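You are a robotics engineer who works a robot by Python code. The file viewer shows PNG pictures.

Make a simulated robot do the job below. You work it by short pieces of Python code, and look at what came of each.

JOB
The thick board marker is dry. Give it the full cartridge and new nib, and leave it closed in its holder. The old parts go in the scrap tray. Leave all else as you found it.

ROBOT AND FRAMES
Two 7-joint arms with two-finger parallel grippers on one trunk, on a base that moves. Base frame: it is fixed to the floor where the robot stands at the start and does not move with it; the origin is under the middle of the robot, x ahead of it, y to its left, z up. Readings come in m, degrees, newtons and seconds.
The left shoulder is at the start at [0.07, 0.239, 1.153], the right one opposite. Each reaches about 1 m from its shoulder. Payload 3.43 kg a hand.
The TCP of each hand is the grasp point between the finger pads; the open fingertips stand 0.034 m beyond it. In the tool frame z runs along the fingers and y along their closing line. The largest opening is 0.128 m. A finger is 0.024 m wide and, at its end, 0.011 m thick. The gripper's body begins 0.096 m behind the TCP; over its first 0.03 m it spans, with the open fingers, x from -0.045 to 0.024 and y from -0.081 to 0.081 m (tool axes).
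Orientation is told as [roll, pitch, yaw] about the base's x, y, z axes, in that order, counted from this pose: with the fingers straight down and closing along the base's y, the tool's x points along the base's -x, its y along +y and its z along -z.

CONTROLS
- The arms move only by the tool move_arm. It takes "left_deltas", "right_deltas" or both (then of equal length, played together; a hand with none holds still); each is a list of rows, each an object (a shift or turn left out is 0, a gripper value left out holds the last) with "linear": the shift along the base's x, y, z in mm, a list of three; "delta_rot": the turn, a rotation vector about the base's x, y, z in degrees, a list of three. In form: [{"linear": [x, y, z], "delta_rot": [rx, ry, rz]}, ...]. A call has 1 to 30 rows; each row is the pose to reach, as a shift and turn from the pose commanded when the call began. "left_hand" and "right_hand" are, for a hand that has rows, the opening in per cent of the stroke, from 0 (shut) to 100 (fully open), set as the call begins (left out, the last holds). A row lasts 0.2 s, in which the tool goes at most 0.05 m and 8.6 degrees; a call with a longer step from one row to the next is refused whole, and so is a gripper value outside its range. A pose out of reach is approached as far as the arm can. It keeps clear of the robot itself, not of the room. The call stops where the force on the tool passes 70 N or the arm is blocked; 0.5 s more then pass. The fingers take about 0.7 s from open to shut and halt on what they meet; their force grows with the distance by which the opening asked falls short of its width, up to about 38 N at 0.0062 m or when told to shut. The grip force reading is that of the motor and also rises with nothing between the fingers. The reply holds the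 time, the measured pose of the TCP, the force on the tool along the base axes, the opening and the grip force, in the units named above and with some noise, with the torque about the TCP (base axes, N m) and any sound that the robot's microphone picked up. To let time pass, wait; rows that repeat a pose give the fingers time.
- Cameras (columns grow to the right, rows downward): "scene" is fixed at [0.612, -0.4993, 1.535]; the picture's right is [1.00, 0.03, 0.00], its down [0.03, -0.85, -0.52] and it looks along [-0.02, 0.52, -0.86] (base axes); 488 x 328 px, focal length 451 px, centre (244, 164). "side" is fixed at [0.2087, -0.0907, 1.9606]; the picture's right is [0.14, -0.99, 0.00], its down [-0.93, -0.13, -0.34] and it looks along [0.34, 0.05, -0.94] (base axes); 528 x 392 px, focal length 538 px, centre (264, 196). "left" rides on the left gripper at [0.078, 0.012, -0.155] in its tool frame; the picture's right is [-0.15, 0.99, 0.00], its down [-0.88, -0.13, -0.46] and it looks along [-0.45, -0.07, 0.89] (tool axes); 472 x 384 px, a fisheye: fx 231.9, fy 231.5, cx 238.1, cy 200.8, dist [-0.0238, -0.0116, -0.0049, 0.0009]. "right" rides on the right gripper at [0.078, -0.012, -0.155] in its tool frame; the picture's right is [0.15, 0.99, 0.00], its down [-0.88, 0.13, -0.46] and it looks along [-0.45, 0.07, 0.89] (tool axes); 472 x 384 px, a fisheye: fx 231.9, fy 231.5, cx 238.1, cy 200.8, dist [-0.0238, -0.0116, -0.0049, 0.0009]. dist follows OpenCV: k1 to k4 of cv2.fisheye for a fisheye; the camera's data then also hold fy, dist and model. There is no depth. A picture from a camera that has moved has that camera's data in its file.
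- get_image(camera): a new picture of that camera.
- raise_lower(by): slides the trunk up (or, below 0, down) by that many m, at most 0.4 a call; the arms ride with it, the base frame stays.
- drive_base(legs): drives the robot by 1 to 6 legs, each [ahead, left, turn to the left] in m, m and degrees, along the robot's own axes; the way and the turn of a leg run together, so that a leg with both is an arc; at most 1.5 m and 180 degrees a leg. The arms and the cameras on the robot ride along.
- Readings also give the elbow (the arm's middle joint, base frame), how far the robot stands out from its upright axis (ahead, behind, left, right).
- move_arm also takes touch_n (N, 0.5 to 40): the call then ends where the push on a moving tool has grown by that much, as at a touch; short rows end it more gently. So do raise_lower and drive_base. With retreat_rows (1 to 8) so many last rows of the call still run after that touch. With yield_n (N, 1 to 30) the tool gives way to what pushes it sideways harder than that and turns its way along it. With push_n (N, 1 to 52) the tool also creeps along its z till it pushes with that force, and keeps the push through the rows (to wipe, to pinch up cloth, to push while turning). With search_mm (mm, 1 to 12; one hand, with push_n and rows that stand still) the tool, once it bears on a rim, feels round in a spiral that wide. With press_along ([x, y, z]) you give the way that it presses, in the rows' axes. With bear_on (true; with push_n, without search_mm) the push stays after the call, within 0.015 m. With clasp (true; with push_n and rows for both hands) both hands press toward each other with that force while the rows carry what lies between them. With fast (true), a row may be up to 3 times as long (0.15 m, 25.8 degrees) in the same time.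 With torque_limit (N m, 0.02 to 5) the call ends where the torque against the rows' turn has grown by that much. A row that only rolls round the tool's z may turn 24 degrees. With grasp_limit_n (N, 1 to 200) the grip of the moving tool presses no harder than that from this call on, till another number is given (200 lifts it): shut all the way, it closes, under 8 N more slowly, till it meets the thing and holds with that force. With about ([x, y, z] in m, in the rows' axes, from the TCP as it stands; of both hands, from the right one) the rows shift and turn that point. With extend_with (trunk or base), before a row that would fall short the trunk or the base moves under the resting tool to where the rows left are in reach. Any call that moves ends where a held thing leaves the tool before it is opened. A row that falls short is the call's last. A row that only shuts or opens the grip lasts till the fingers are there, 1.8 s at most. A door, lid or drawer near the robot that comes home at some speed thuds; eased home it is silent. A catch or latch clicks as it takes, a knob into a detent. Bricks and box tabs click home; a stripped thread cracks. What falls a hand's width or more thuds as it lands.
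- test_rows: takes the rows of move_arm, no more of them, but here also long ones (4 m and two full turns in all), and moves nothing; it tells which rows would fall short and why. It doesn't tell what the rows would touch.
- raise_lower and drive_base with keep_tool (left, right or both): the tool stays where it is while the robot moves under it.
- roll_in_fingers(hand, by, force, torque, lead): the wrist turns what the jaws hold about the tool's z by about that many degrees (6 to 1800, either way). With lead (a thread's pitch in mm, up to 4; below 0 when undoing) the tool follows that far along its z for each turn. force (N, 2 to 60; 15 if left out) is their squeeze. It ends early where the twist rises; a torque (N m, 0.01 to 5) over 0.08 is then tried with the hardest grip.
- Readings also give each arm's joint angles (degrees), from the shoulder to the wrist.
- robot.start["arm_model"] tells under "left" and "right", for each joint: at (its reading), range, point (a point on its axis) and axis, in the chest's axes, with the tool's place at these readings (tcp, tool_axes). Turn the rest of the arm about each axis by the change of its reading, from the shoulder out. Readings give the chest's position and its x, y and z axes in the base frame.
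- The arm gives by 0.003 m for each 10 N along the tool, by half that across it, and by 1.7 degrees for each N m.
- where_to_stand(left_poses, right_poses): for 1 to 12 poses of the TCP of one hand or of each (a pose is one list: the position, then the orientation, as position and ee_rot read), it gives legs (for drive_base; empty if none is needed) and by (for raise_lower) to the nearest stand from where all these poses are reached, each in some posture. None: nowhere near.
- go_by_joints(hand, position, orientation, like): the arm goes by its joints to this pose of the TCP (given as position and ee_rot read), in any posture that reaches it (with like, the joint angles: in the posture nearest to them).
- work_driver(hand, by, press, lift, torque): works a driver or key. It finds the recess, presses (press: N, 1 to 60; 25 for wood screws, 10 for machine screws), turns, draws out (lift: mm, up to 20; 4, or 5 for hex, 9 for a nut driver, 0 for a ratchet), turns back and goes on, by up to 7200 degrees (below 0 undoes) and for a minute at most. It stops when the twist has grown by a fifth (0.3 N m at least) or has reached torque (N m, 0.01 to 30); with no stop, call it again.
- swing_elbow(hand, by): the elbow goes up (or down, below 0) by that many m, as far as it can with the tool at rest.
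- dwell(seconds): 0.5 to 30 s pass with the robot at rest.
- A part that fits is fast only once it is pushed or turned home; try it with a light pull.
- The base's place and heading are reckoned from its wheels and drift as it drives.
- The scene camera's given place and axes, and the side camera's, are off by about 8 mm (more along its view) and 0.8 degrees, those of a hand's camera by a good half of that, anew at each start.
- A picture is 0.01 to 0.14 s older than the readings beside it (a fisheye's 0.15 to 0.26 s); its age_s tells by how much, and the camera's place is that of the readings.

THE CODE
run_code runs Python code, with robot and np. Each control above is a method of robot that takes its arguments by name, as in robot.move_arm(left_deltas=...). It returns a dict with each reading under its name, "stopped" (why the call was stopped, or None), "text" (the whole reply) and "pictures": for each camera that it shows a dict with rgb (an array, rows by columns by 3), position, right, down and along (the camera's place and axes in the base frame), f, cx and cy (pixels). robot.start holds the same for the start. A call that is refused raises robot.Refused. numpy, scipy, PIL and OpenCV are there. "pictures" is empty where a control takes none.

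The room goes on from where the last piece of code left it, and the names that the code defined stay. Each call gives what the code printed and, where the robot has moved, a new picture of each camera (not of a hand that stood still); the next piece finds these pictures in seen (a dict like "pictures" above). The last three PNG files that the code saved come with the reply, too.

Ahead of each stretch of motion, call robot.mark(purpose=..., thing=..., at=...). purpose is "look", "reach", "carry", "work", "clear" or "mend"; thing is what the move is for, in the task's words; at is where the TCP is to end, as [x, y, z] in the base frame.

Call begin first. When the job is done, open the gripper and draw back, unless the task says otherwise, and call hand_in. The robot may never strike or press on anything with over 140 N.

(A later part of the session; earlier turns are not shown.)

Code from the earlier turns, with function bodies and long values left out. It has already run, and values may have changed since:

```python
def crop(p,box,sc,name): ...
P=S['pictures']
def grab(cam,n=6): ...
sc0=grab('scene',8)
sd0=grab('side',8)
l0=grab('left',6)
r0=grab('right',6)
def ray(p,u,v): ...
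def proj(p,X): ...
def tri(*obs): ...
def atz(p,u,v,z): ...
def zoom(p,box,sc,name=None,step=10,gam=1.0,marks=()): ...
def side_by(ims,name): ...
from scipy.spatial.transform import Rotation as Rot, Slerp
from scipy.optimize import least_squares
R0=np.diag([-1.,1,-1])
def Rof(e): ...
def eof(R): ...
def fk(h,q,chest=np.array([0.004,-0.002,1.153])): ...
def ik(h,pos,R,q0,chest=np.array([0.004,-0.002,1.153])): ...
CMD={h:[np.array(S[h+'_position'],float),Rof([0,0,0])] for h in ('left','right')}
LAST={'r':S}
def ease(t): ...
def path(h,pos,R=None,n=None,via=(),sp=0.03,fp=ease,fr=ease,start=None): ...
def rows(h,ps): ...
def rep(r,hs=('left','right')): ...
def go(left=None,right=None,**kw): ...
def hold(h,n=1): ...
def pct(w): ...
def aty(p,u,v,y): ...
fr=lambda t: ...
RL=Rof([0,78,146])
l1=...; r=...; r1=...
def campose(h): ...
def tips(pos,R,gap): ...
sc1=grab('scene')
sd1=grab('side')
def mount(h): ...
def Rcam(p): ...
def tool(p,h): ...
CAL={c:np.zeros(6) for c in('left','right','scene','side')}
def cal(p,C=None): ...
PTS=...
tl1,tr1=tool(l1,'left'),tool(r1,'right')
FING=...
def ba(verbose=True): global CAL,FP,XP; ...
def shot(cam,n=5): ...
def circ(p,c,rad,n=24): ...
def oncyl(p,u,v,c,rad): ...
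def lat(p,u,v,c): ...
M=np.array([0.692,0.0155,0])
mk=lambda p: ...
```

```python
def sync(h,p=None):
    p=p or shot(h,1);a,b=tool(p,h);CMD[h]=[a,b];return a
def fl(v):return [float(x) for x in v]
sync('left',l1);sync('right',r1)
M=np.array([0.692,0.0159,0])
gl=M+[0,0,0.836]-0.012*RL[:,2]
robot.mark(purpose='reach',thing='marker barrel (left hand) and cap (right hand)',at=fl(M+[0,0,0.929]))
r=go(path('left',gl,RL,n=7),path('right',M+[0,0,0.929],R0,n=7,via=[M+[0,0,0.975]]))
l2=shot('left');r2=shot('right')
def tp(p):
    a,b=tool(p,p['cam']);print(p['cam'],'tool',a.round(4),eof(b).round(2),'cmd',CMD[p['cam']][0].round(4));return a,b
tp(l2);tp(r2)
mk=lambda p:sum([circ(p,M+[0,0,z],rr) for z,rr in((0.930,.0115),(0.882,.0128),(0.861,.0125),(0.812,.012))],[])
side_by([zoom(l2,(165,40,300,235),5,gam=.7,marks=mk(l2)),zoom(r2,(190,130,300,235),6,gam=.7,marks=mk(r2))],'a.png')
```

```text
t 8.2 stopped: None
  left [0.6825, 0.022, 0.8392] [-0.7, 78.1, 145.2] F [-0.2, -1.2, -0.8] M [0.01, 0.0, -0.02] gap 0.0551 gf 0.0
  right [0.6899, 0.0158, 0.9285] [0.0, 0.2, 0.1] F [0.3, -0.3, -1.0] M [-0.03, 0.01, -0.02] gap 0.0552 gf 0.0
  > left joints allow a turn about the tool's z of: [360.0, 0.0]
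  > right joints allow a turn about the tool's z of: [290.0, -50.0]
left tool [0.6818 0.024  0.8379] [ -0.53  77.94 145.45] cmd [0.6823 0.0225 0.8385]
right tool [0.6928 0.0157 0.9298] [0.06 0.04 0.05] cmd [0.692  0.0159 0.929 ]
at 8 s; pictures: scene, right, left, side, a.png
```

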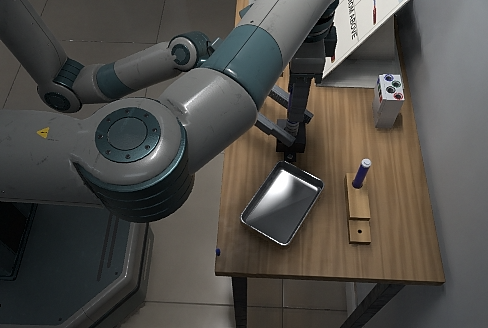

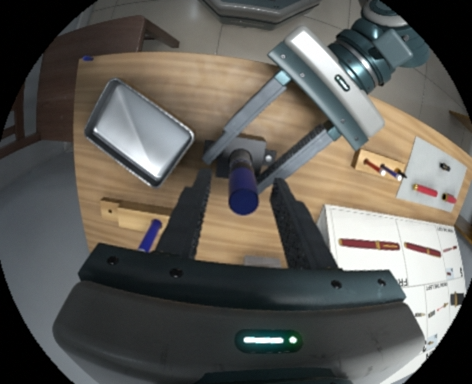

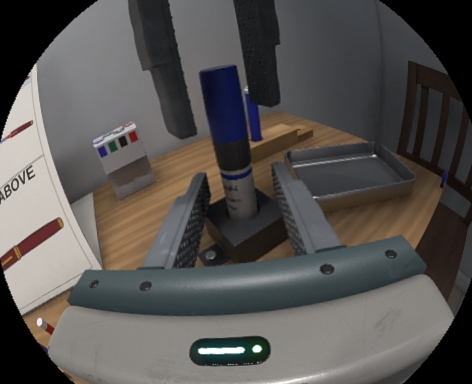

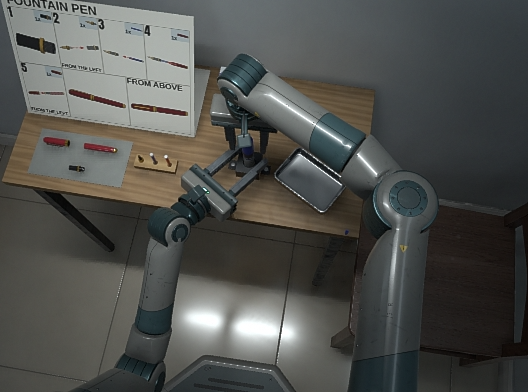

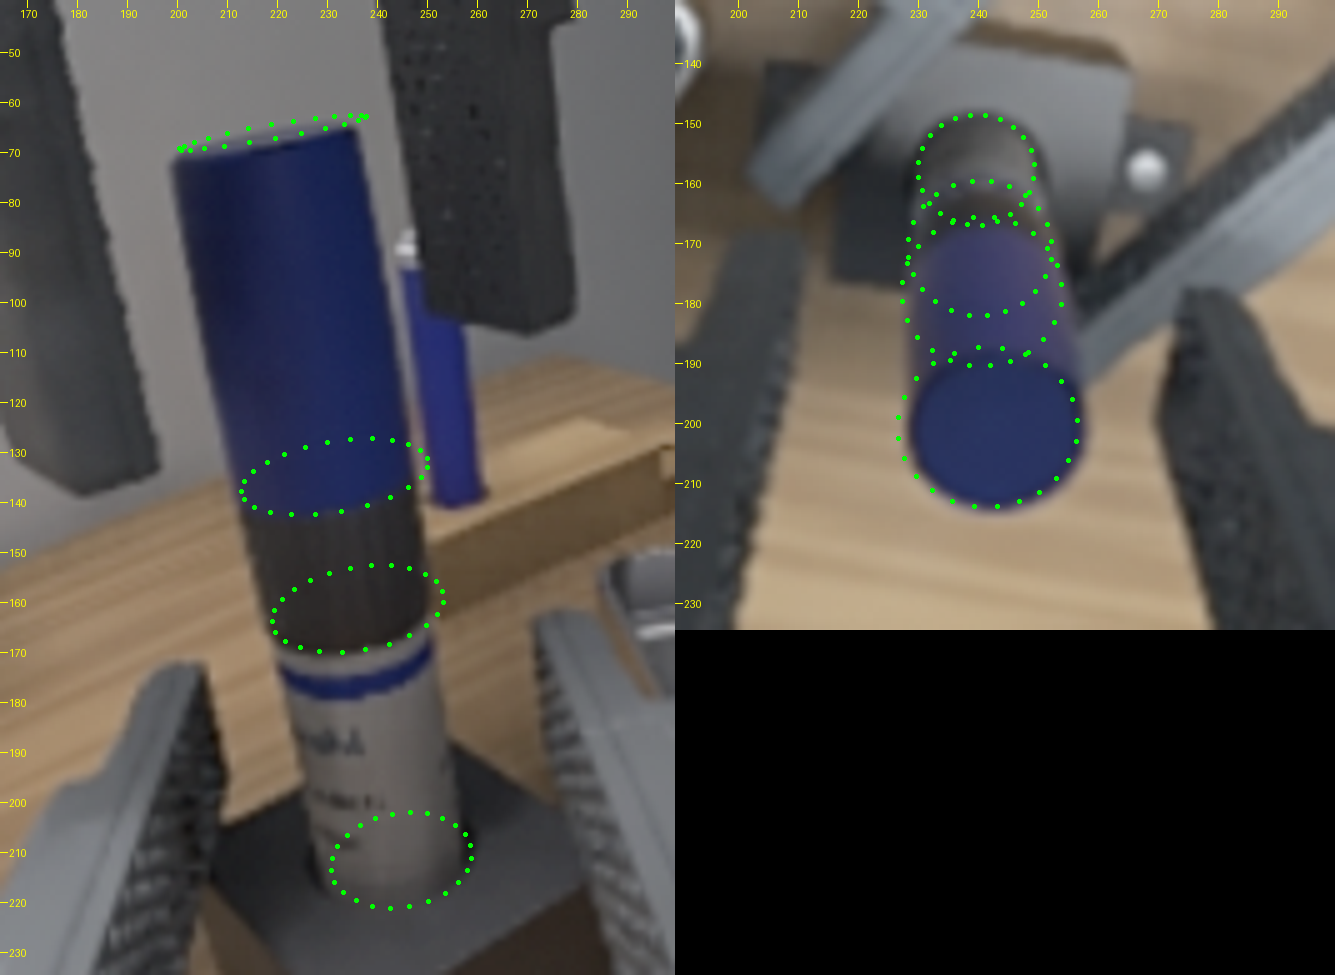

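```python
r=go(hold('left'),hold('right'),left_hand=0,right_hand=0)
l3=shot('left');r3=shot('right');tp(l3);tp(r3)
side_by([zoom(l3,(165,40,300,235),5,gam=.7),zoom(r3,(190,130,300,235),6,gam=.7)],'a.png')
```

```text
t 9.0 stopped: None
  left [0.6823, 0.022, 0.8391] [0.6, 78.3, 146.4] F [-0.1, -1.5, 0.6] M [0.12, -0.06, 0.0] gap 0.0229 gf 38.5
  right [0.6899, 0.0159, 0.9286] [-0.1, 0.3, 0.1] F [-0.2, 0.1, 0.4] M [-0.05, 0.02, 0.0] gap 0.0246 gf 37.6
  > left joints allow a turn about the tool's z of: [360.0, 0.0]
  > right joints allow a turn about the tool's z of: [290.0, -50.0]
left tool [0.6824 0.0228 0.8393] [  0.78  78.15 146.77] cmd [0.6823 0.0225 0.8385]
right tool [0.6917 0.0154 0.9298] [ 0.07  0.08 -0.03] cmd [0.692  0.0159 0.929 ]
at 9 s; pictures: scene, right, left, side, a.png
```

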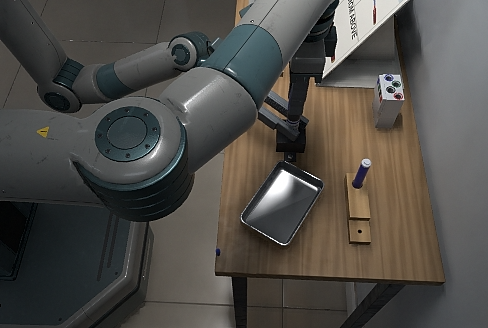

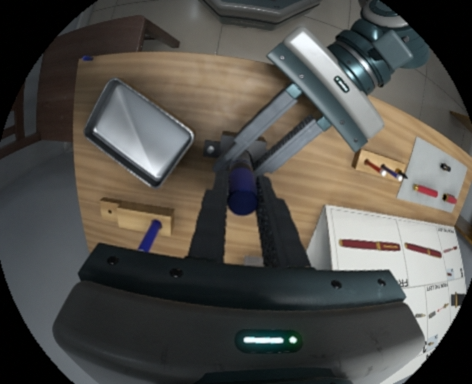

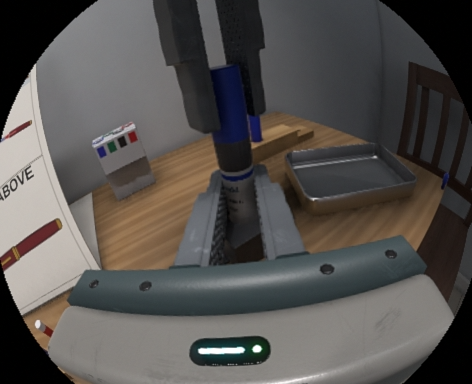

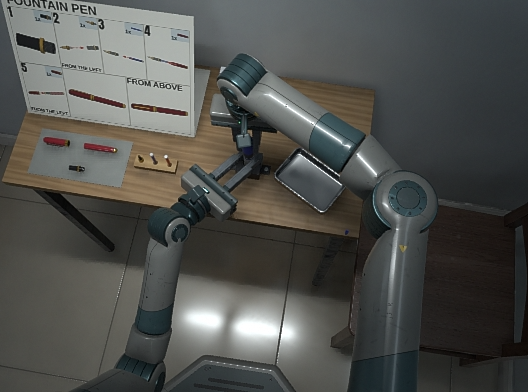

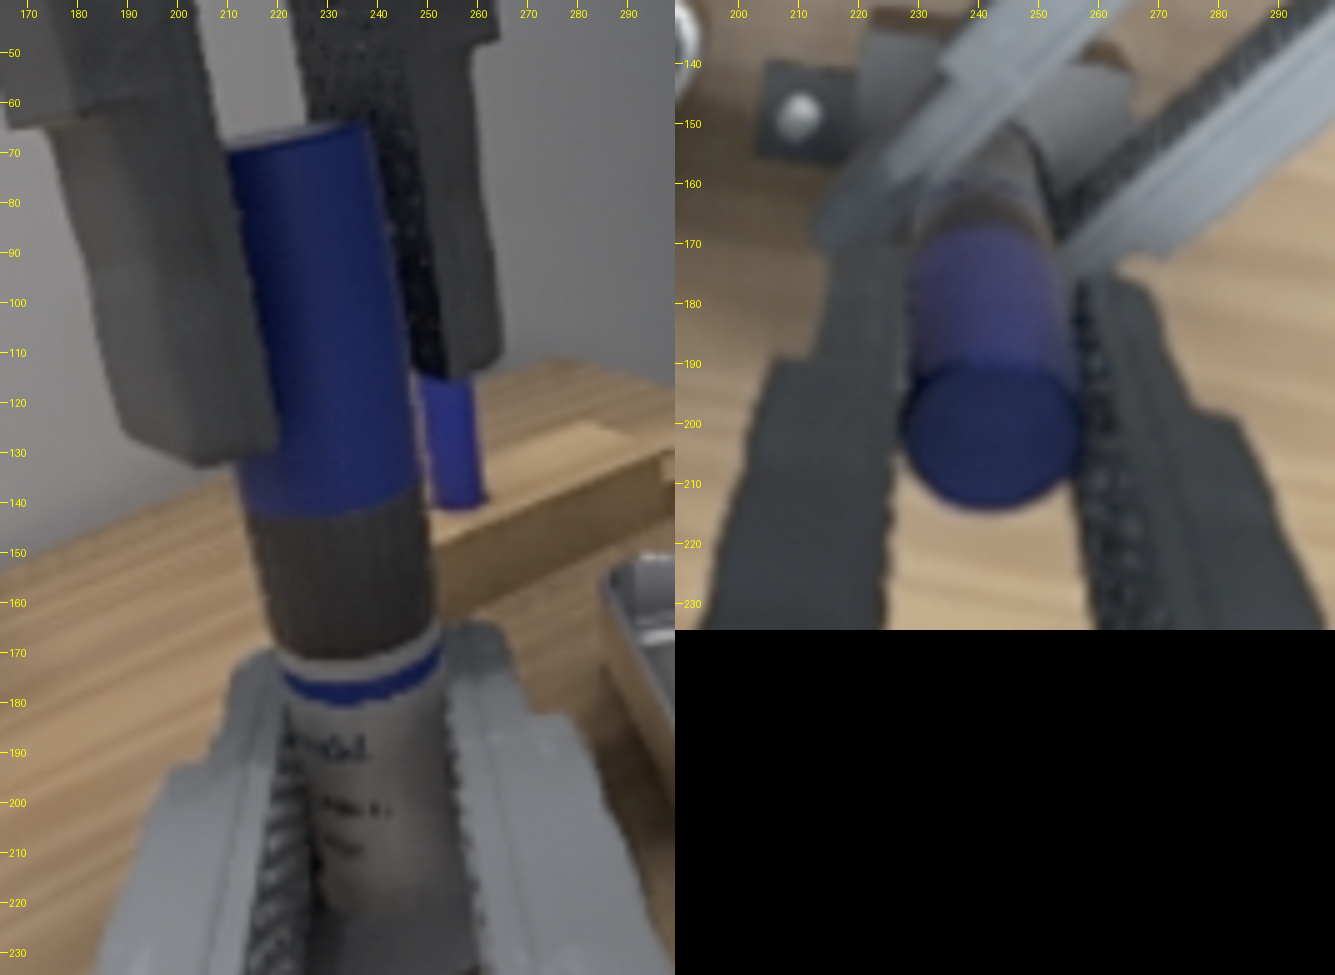

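```python
CAPGRIP=CMD['right'][0].copy()
robot.mark(purpose='work',thing='marker cap: pull off',at=fl(CAPGRIP+[0,0,0.065]))
r=go(right=path('right',CAPGRIP+[0,0,0.02],n=5),touch_n=35)
if not r['stopped'] and abs(r['right_contact_force'][2])<5:
    r=go(right=path('right',CAPGRIP+[0,0,0.065],n=4))
l4=shot('left');r4=shot('right');tp(l4);tp(r4)
side_by([zoom(l4,(165,0,300,235),4.5,gam=.7),zoom(r4,(190,120,300,235),6,gam=.7)],'a.png')
```

```text
t 10.4 stopped: None
  left [0.6823, 0.0221, 0.8391] [0.8, 78.2, 146.6] F [-0.4, -0.2, 1.7] M [-0.03, 0.0, -0.01] gap 0.0229 gf 38.6
  right [0.6906, 0.0172, 0.9475] [0.2, 0.2, 0.0] F [0.2, 0.4, -0.5] M [-0.01, -0.02, 0.01] gap 0.0246 gf 38.0
  > right joints allow a turn about the tool's z of: [290.0, -50.0]
  > heard: pop
t 11.7 stopped: None
  left [0.6823, 0.0223, 0.8391] [0.7, 78.1, 146.7] F [-0.7, -0.2, -0.3] M [0.0, -0.03, 0.04] gap 0.0229 gf 37.6
  right [0.6917, 0.0159, 0.9929] [0.2, 0.3, 0.1] F [0.4, -0.6, 0.3] M [-0.02, 0.0, 0.02] gap 0.0246 gf 37.5
  > right joints allow a turn about the tool's z of: [290.0, -50.0]
left tool [0.6822 0.022  0.8388] [  1.42  77.93 147.36] cmd [0.6823 0.0225 0.8385]
right tool [0.6927 0.0147 0.9939] [0.   0.13 0.13] cmd [0.692  0.0159 0.994 ]
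at 12 s; pictures: scene, right, side, a.png
```

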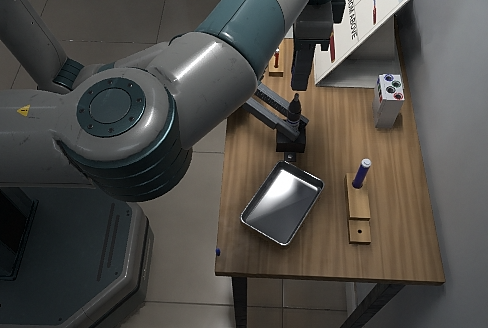

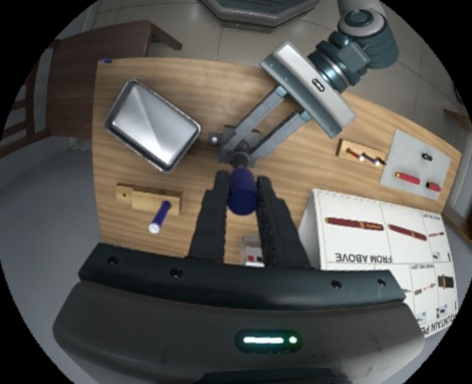

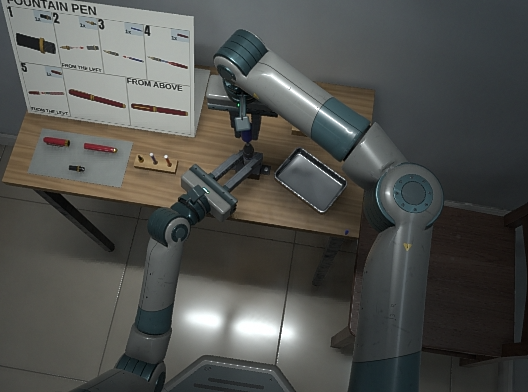

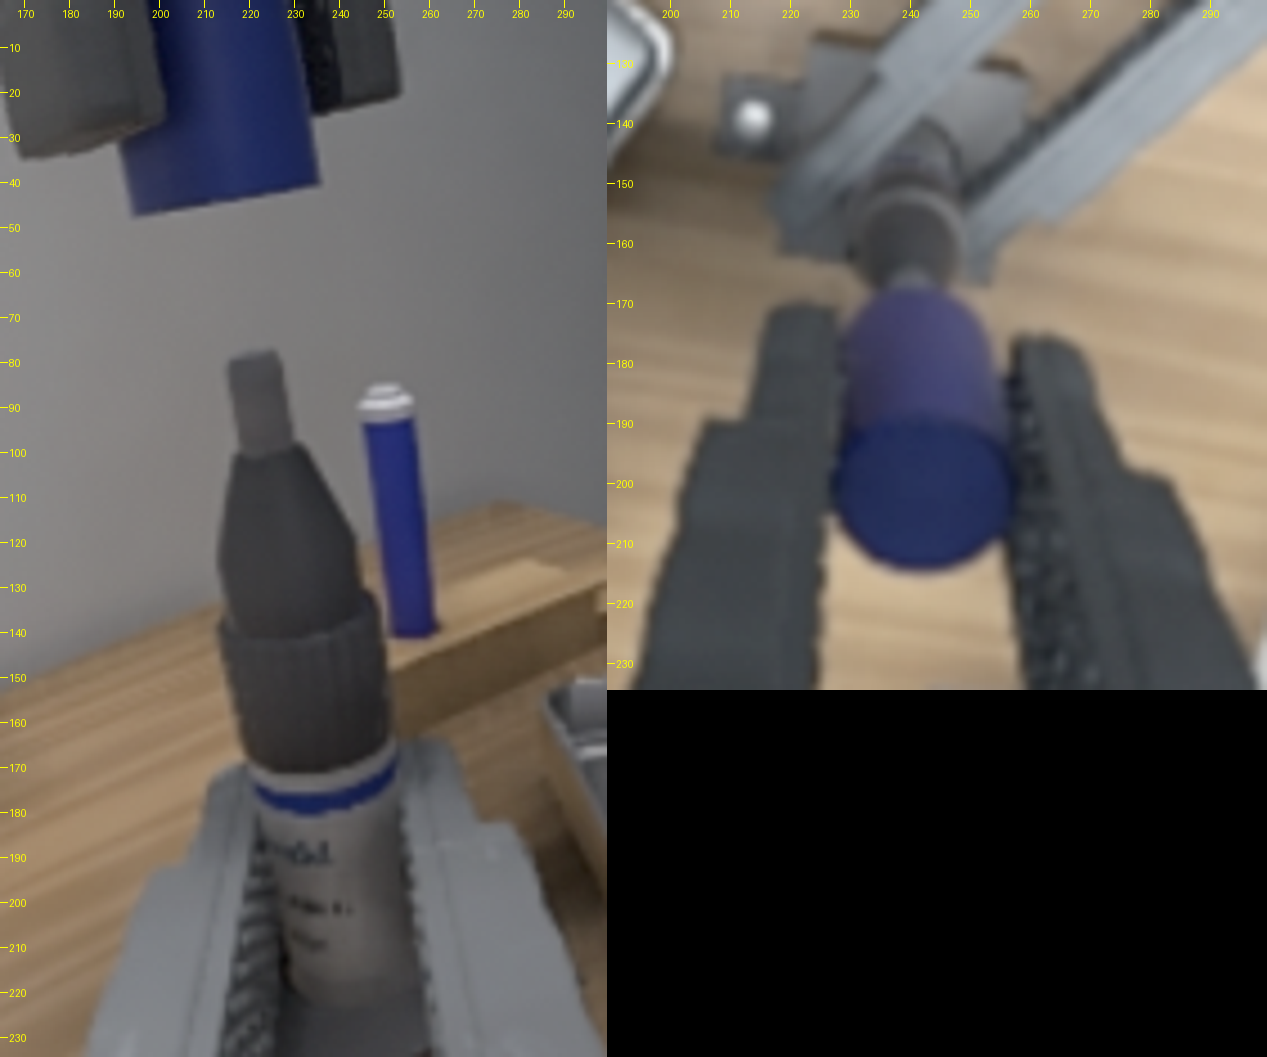

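```python
print('tray',[atz(cal(sd0),u,v,0.80)[:2] for u,v in((274,176),(299.5,147),(348,183),(322,214))])
CAPSPOT=np.array([0.762,0.040,0])
ps=path('right',CAPSPOT+[0,0,0.835],n=8,via=[CAPSPOT+[0,0,1.0],CAPSPOT+[0,0,0.98]])
t=robot.test_rows(right_deltas=rows('right',ps+[(CAPSPOT+[0,0,0.82],R0)]))['text'];print(t)
if t.startswith('every'):
    robot.mark(purpose='carry',thing='marker cap: stand it on the table',at=fl(CAPSPOT+[0,0,0.827]))
    r=go(right=ps)
    r=go(right=path('right',CAPSPOT+[0,0,0.822],n=7,fp=lambda t:t),touch_n=2.5)
    l5=shot('left');r5=shot('right');tp(l5);tp(r5)
    side_by([zoom(l5,(100,50,300,235),4,gam=.7),zoom(r5,(160,20,300,235),4,gam=.7)],'a.png')
```

```text
tray [array([ 0.6705, -0.0471]), array([ 0.7524, -0.097 ]), array([ 0.6772, -0.2189]), array([ 0.5938, -0.1672])]
every row is in reach
t 13.8 stopped: None
  left [0.6824, 0.0225, 0.8391] [0.7, 78.1, 146.7] F [0.9, -1.1, -0.1] M [0.02, 0.01, 0.02] gap 0.0229 gf 38.0
  right [0.7605, 0.0399, 0.8355] [0.2, 0.3, 0.1] F [0.9, 0.7, -0.6] M [-0.01, -0.02, -0.03] gap 0.0246 gf 38.2
  > right joints allow a turn about the tool's z of: [310.0, -30.0]
t 15.9 stopped: stopped in row 7 (right hand): the force on the tool changed by as much as was asked; the commanded pose now lies on the row's line, as far along as the tool got
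  left [0.6823, 0.0225, 0.8391] [0.9, 78.1, 146.8] F [-0.4, 0.0, -0.4] M [-0.02, -0.02, 0.0] gap 0.0229 gf 37.9
  right [0.7605, 0.0406, 0.8257] [0.2, 0.2, 0.1] F [0.8, 0.1, 1.2] M [-0.01, 0.02, -0.02] gap 0.0246 gf 37.2
  > right joints allow a turn about the tool's z of: [310.0, -30.0]
  > stopped in row 7 (right hand): the force on the tool changed by as much as was asked; the commanded pose now lies on the row's line, as far along as the tool got
left tool [0.6822 0.0223 0.8387] [  1.55  77.94 147.47] cmd [0.6823 0.0225 0.8385]
right tool [0.7632 0.0397 0.825 ] [-0.01  0.13 -0.06] cmd [0.7605 0.0406 0.8257]
at 16 s; pictures: scene, right, side, a.png
```

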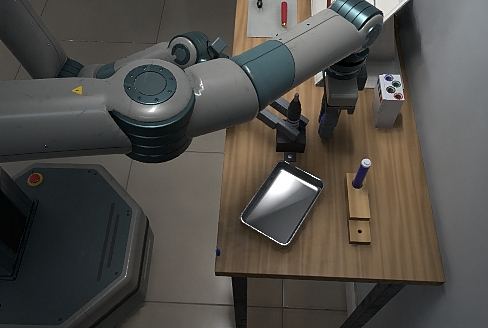

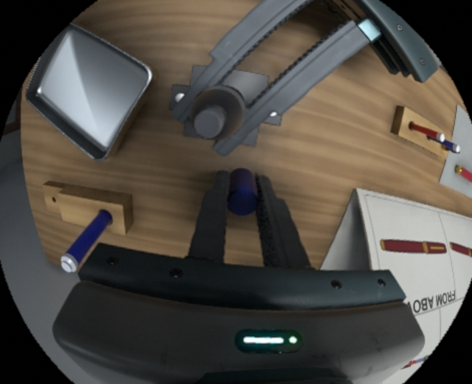

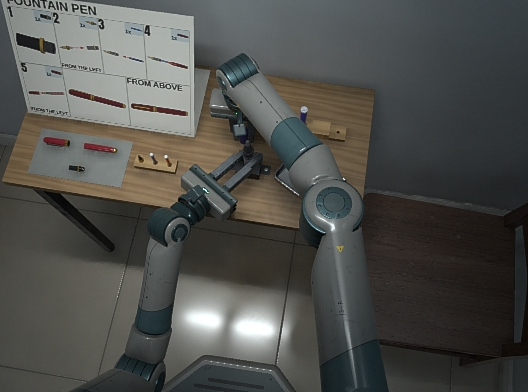

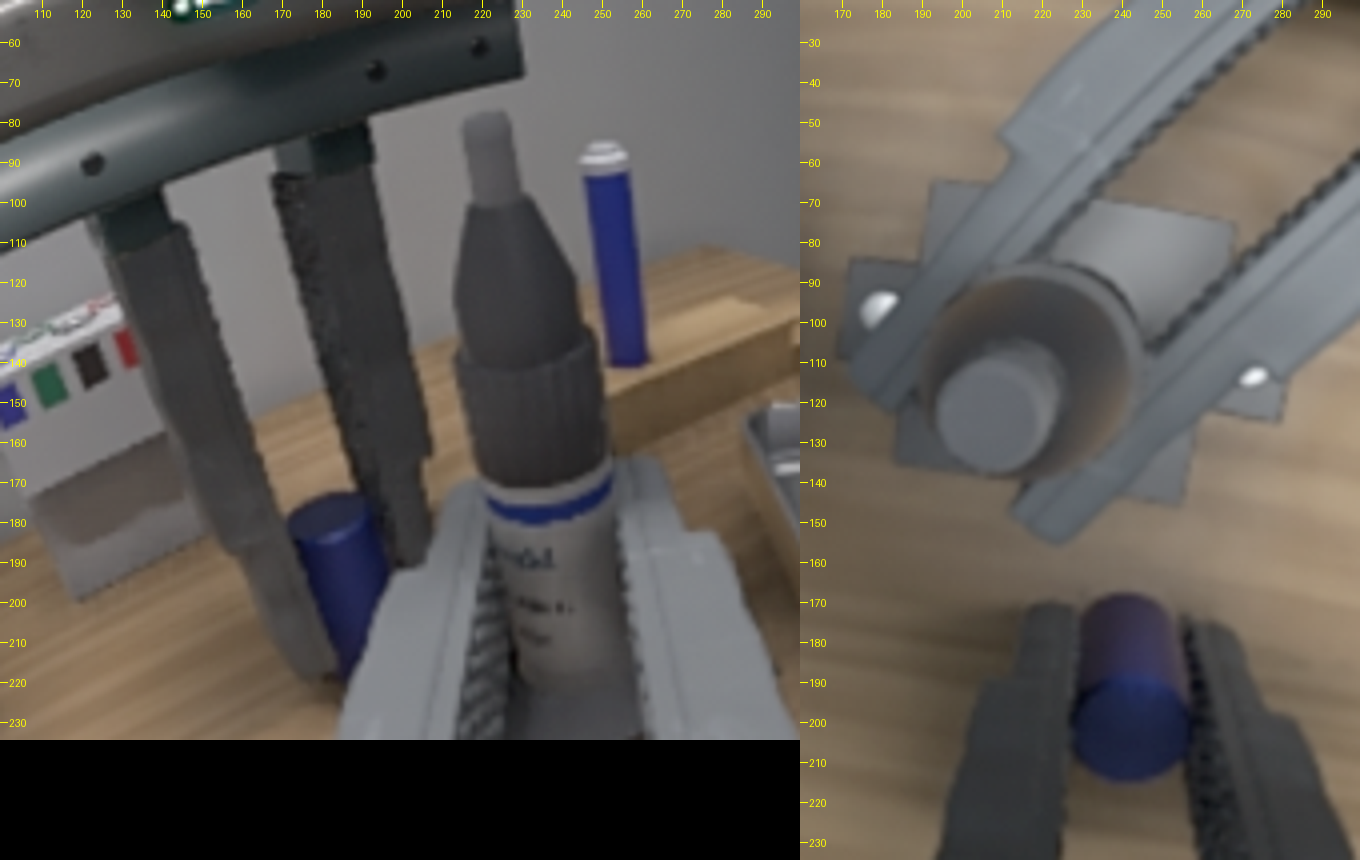

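```python
def go(left=None,right=None,**kw):
    a={}
    if left:a['left_deltas']=rows('left',left)
    if right:a['right_deltas']=rows('right',right)
    r=robot.move_arm(**a,**kw);LAST['r']=r
    for h,ps in (('left',left),('right',right)):
        if ps:
            m=np.array(r[h+'_position'],float)
            if 'push_n' in kw or 'yield_n' in kw: CMD[h]=[m,ps[-1][1].copy()]
            elif r['stopped']:
                seq=[tuple(CMD[h])]+list(ps);best=None;Rm=Rof(r[h+'_ee_rot'])
                for (p,Ra),(q,Rb) in zip(seq,seq[1:]):
                    rv=Rot.from_matrix(Rb@Ra.T).as_rotvec()
                    for t in np.linspace(0,1,41):
                        x=p+(q-p)*t;Rx=Rot.from_rotvec(rv*t).as_matrix()@Ra
                        d=np.hypot(np.linalg.norm(x-m),0.1*Rot.from_matrix(Rx@Rm.T).magnitude())
                        if best is None or d<best[0]:best=(d,x,Rx)
                CMD[h]=[best[1],best[2]]
            else: CMD[h]=[ps[-1][0].copy(),ps[-1][1].copy()]
    rep(r);return r
CMD['right']=[CAPSPOT+[0,0,0.8257],R0.copy()];CAPREST=CMD['right'][0].copy()
print('nib top',tri((cal(r5),207.5,123.7),(cal(l5),221,78.2)))
def toolcam(h):
    t,Rm=mount(h);p=dict(P[h]);p['cam']=h;p['position']=t;p['right'],p['down'],p['along']=Rm.T;return cal(p)
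TC=toolcam('right');print('cap top in tool',atz(TC,241.9,201.5,0.001))
robot.mark(purpose='clear',thing='marker cap',at=fl(CAPREST+[0,0,0.05]))
r=go(right=hold('right'),right_hand=pct(0.042))
RY=Rof([0,0,-90])
robot.mark(purpose='reach',thing="marker's knurled front section",at=fl(M+[0,0,0.8985]))
ps=path('right',M+[0,0,0.965],RY,n=15,via=[CAPSPOT+[0,0,0.97],CAPSPOT+[0,0,1.0],M+[0,0,1.01]],fr=lambda t:np.clip((t-0.2)/0.8,0,1))
print([(p.round(3).tolist(),round(eof(R)[2])) for p,R in ps])
r=go(right=ps)
l6=shot('left');r6=shot('right');tp(l6);tp(r6)
mk=lambda p:sum([circ(p,M+[0,0,z],rr) for z,rr in((0.921,.0037),(0.881,.0125),(0.860,.0125))],[])
side_by([zoom(l6,(165,0,300,235),4.5,gam=.7,marks=mk(l6)),zoom(r6,(190,120,300,235),7,gam=.7,marks=mk(r6))],'a.png')
```

```text
nib top (array([0.692 , 0.0169, 0.9226]), [0.0013, 0.0013])
cap top in tool [-0.0001  0.0005  0.001 ]
t 16.4 stopped: None
  left [0.6818, 0.0224, 0.8391] [0.8, 78.1, 146.7] F [-0.4, -0.9, -1.1] M [0.0, -0.01, 0.01] gap 0.0229 gf 37.6
  right [0.7603, 0.041, 0.8253] [0.1, 0.3, 0.1] F [-0.5, 1.0, -0.7] M [0.0, 0.03, -0.01] gap 0.0425 gf 0.0
  > right joints allow a turn about the tool's z of: [310.0, -30.0]
[([0.762, 0.04, 0.835], 0), ([0.762, 0.04, 0.847], 0), ([0.762, 0.04, 0.861], 0), ([0.762, 0.04, 0.877], -7), ([0.761, 0.04, 0.894], -15), ([0.76, 0.039, 0.912], -22), ([0.759, 0.039, 0.931], -30), ([0.755, 0.038, 0.95], -37), ([0.749, 0.036, 0.968], -45), ([0.739, 0.032, 0.983], -52), ([0.725, 0.027, 0.991], -60), ([0.71, 0.022, 0.991], -68), ([0.699, 0.018, 0.984], -75), ([0.693, 0.016, 0.974], -82), ([0.692, 0.016, 0.965], -90)]
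t 20.0 stopped: None
  left [0.6818, 0.022, 0.8391] [0.7, 78.1, 146.6] F [0.4, -0.5, 0.4] M [0.01, 0.01, 0.0] gap 0.0229 gf 37.7
  right [0.6904, 0.0163, 0.9637] [-0.1, 0.1, -90.1] F [-0.8, 0.6, 0.8] M [-0.02, 0.03, -0.03] gap 0.0425 gf 0.1
  > right joints allow a turn about the tool's z of: [200.0, -140.0]
left tool [0.6822 0.0221 0.8387] [  1.38  77.91 147.32] cmd [0.6823 0.0225 0.8385]
right tool [0.6908 0.0142 0.9637] [-2.000e-02 -6.000e-02 -9.012e+01] cmd [0.692  0.0159 0.965 ]
at 20 s; pictures: scene, right, side, a.png
```

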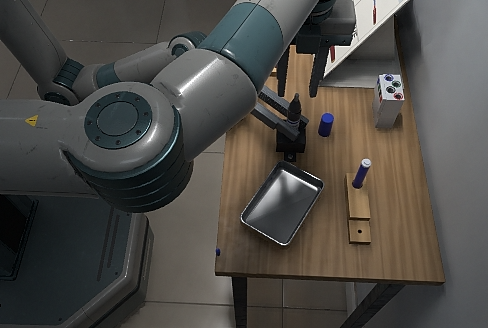

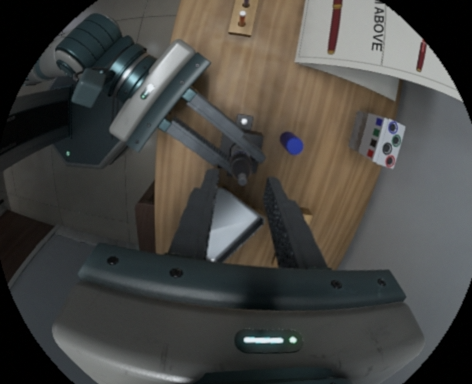

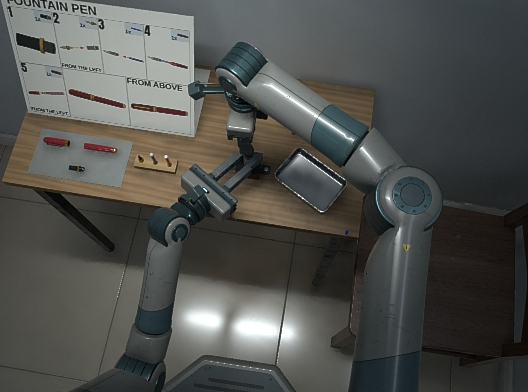

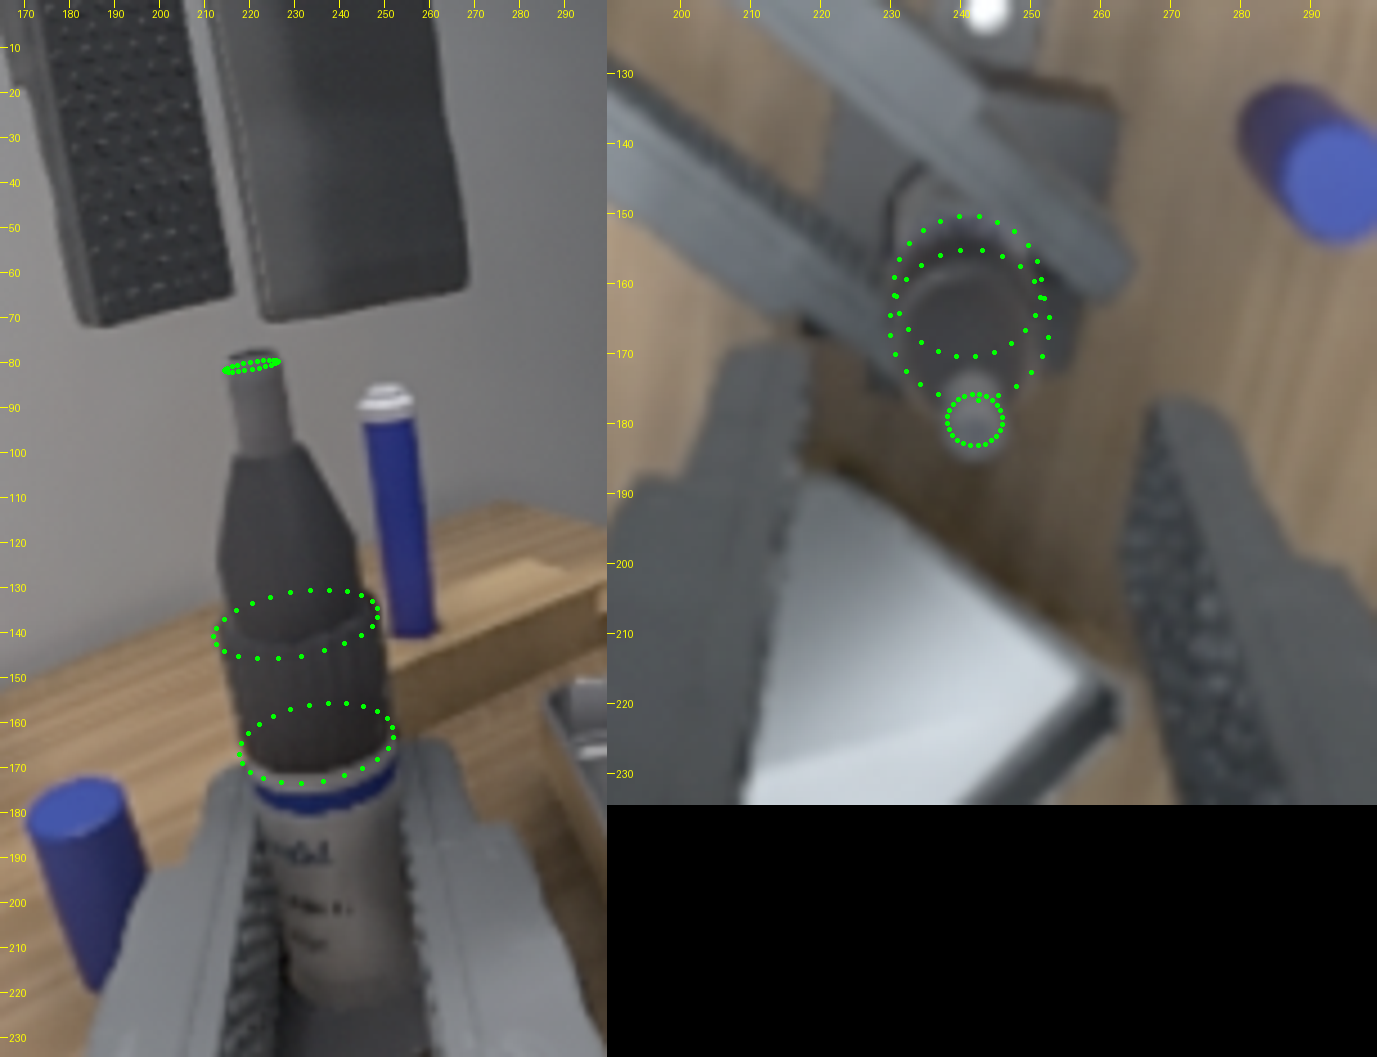

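```python
o=atz(TC,242,180.8,0.042);print('nib in tool',o, 'ring',atz(TC,241,168.3,0.082))
d=RY@[o[0],o[1],0];print(d)
tgt=M+[0,0,0.9008]+np.clip(d,-0.002,0.002)*0.6
r=go(right=path('right',tgt,n=5))
l7=shot('left');r7=shot('right');tp(l7);tp(r7)
def tcirc(z,rad,c=(0,0),n=24,cam=None):return [proj(cam or TC,[c[0]+rad*np.cos(a),c[1]+rad*np.sin(a),z]) for a in np.linspace(0,2*np.pi,n,endpoint=False)]
side_by([zoom(l7,(165,40,300,235),5,gam=.7),zoom(r7,(190,140,300,260),7,gam=.6,marks=tcirc(-0.022,.0038)+tcirc(0.018,.0125))],'a.png')
```

```text
nib in tool [0.0007 0.0013 0.042 ] ring [-0.0006  0.0012  0.082 ]
[0.0013 0.0007 0.    ]
t 21.4 stopped: None
  left [0.6818, 0.0221, 0.8391] [0.7, 78.1, 146.7] F [0.7, -0.2, 0.6] M [0.01, 0.0, -0.04] gap 0.0229 gf 37.9
  right [0.6915, 0.0174, 0.9008] [-0.1, 0.1, -90.0] F [0.6, -0.3, 0.0] M [-0.03, 0.02, -0.01] gap 0.0425 gf 0.1
  > right joints allow a turn about the tool's z of: [200.0, -140.0]
left tool [0.6822 0.0221 0.8387] [  1.4   77.91 147.34] cmd [0.6823 0.0225 0.8385]
right tool [0.692  0.0165 0.902 ] [-5.000e-02  7.000e-02 -9.004e+01] cmd [0.6928 0.0163 0.9008]
at 21 s; pictures: scene, right, side, a.png
```

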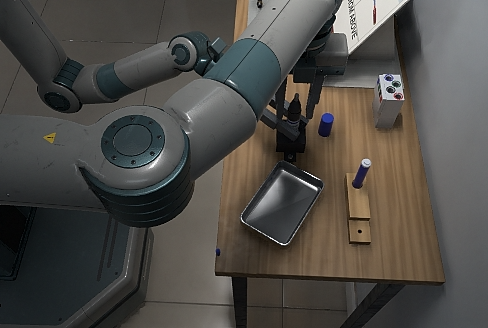

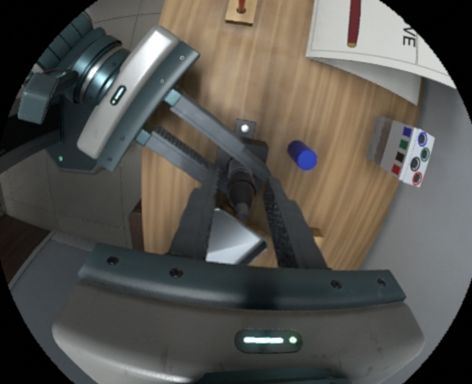

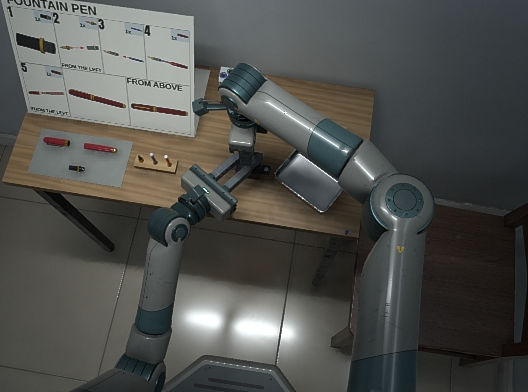

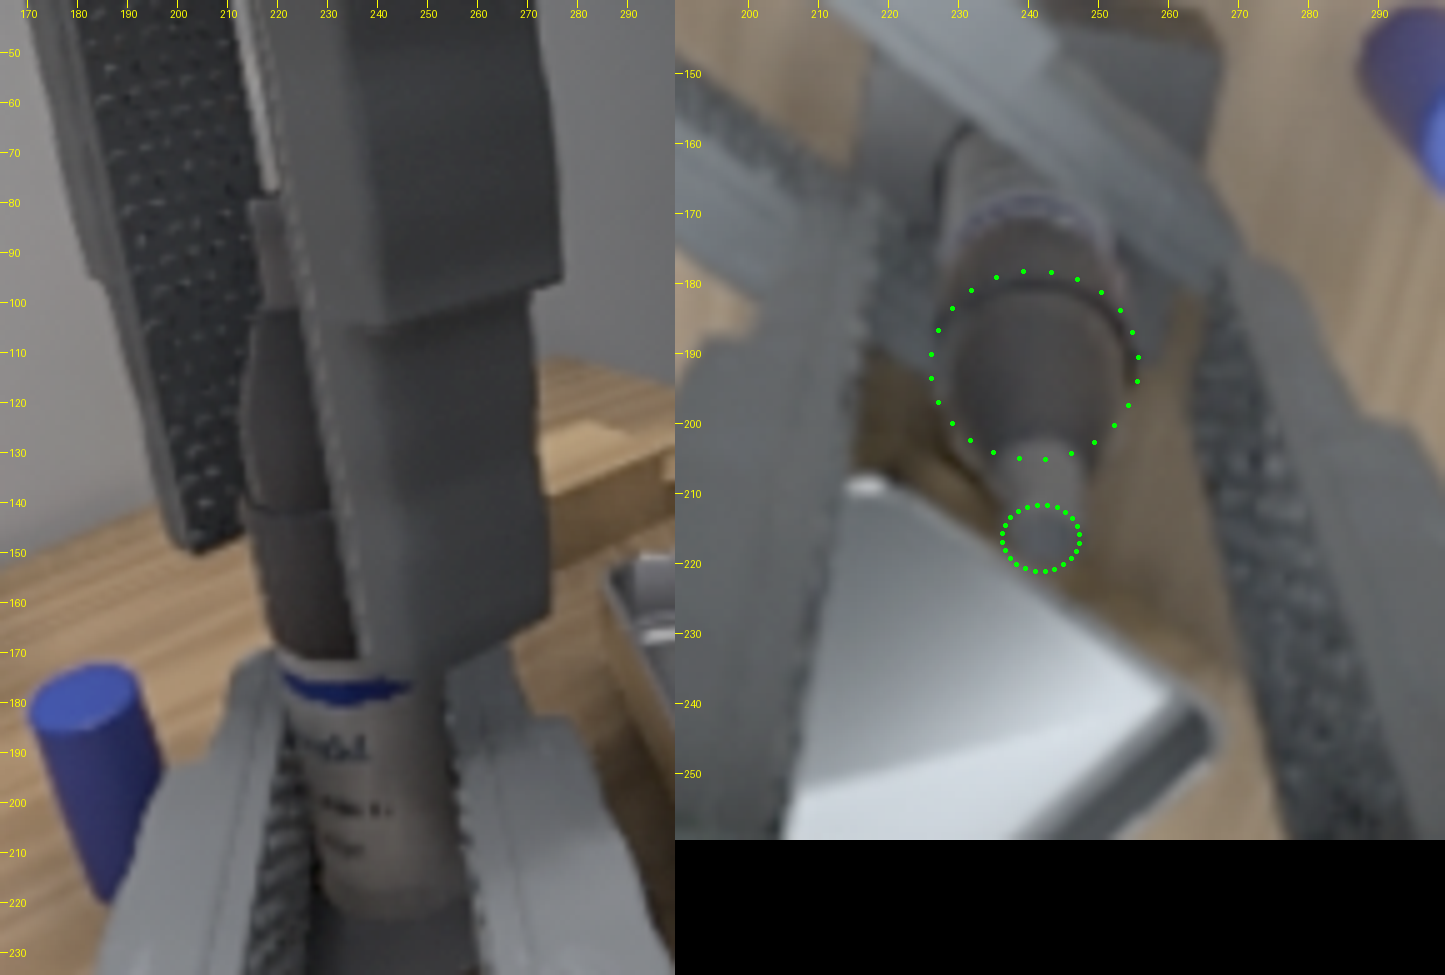

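```python
FRGRIP=CMD['right'][0].copy();M=np.array([FRGRIP[0],FRGRIP[1],0])
robot.mark(purpose='work',thing="marker's front section: unscrew",at=fl(FRGRIP+[0,0,0.005]))
r=robot.roll_in_fingers(hand='right',by=-360,force=25,torque=0.6,lead=-2.5);rep(r)
l8=shot('left');r8=shot('right');tp(l8);tp(r8)
side_by([zoom(l8,(165,40,300,235),5,gam=.7),zoom(r8,(190,140,300,260),7,gam=.6,marks=tcirc(-0.022,.0038)+tcirc(0.018,.0125))],'a.png')
```

```text
t 51.5 stopped: None
  left [0.6838, 0.0221, 0.8458] [1.1, 78.3, 146.9] F [1.2, -0.3, 0.2] M [0.0, 0.0, -0.03] gap 0.0229 gf 38.0
  right [0.6931, 0.016, 0.9035] [-0.5, 0.7, -89.9] F [0.4, 0.0, 0.2] M [0.04, -0.02, 0.0] gap 0.0387 gf 0.1
  > fingers rolled: -360.0
  > strokes: 4
left tool [0.6837 0.0228 0.8445] [  0.81  78.21 146.75] cmd [0.6823 0.0225 0.8385]
right tool [0.6926 0.0158 0.9031] [ -0.44   0.44 -89.87] cmd [0.6928 0.0163 0.9008]
at 52 s; pictures: scene, right, left, side, a.png
```

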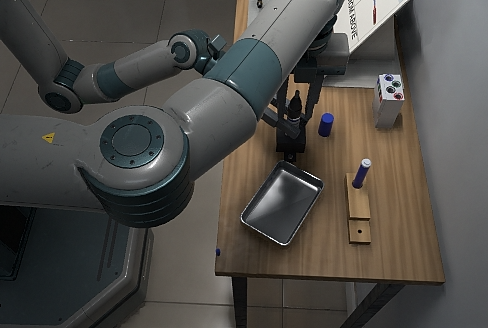

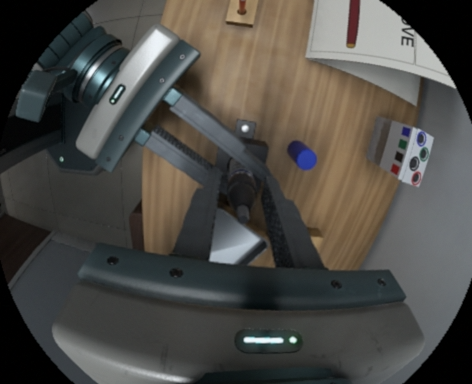

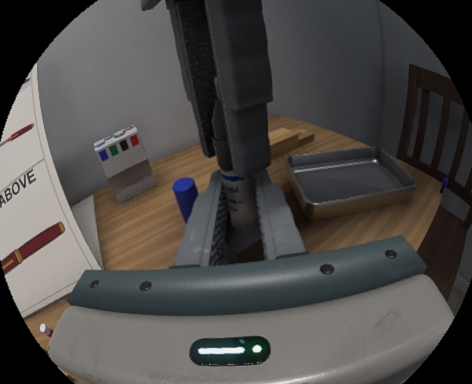

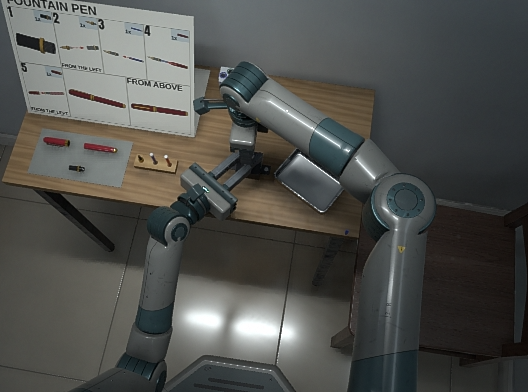

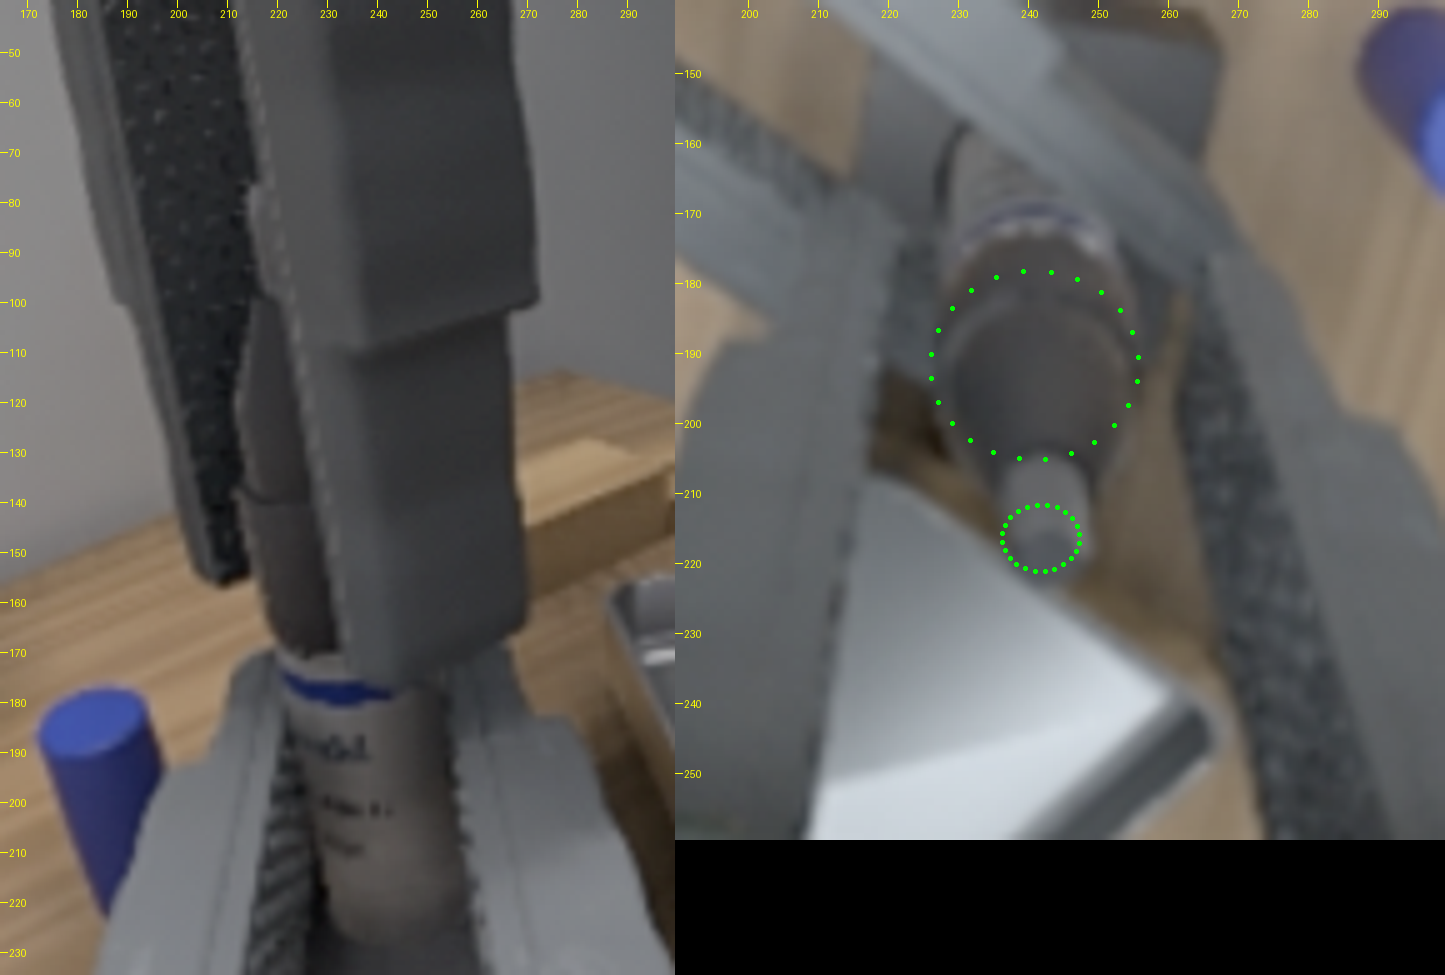

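```python
CMD['right']=[np.array([0.6936,0.0156,0.9031]),Rof([-0.42,0.45,-89.9])]
GL=CMD['left'][0].copy()
CMD['left']=[GL+[0.0016,0.0003,0.0062],RL.copy()]
def twist(y0,y1,p1,step=20,n=None):
    p0,Ra=CMD['right'];n=n or int(np.ceil(abs(y1-y0)/step));e=Rot.from_matrix(Ra@Rof([0,0,y0]).T).as_rotvec();out=[]
    for i in range(1,n+1):
        t=i/n;s=0.7*t+0.3*t*t*(3-2*t)
        out.append((p0+(p1-p0)*s,Rot.from_rotvec(e*(1-s)).as_matrix()@Rof([0,0,y0+(y1-y0)*s])))
    return out
def rows(h,ps):
    p0,Ra=CMD[h];out=[];prev=np.zeros(3)
    for p,R in ps:
        rv=Rot.from_matrix(R@Ra.T).as_rotvec();a=np.linalg.norm(rv)
        if a>1e-6:
            alt=-rv/a*(2*np.pi-a)
            if np.linalg.norm(alt-prev)<np.linalg.norm(rv-prev):rv=alt
        prev=rv;out.append({'linear':fl((p-p0)*1000),'delta_rot':fl(np.degrees(rv))})
    return out
ps=twist(-90,-270,M+[0,0,0.9023])
try:
    t=robot.test_rows(right_deltas=rows('right',ps))['text'];print(t)
    if t.startswith('every'):
        r=go(path('left',GL,n=len(ps)),ps)
except robot.Refused as e: print('refused',e)
l9=shot('left');r9=shot('right');tp(l9);tp(r9)
side_by([zoom(l9,(165,40,300,235),5,gam=.7),zoom(r9,(190,140,300,260),7,gam=.6,marks=tcirc(-0.022,.0038)+tcirc(0.018,.0125))],'a.png')
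```

```text
every row is in reach
t 53.9 stopped: None
  left [0.6799, 0.0226, 0.8396] [0.8, 78.4, 146.8] F [1.3, 0.6, 0.8] M [0.02, -0.03, -0.04] gap 0.0229 gf 38.2
  right [0.691, 0.0172, 0.9023] [0.4, 0.2, 89.8] F [0.0, -0.7, 0.6] M [0.01, -0.03, -0.01] gap 0.0387 gf 0.1
  > left joints allow a turn about the tool's z of: [360.0, 0.0]
  > right joints allow a turn about the tool's z of: [20.0, -320.0]
left tool [0.6817 0.0225 0.8385] [  1.09  78.18 147.09] cmd [0.6823 0.0225 0.8385]
right tool [0.6904 0.0175 0.9028] [ 3.20e-01 -5.00e-02  8.98e+01] cmd [0.6928 0.0163 0.9023]
at 54 s; pictures: scene, right, left, side, a.png
```

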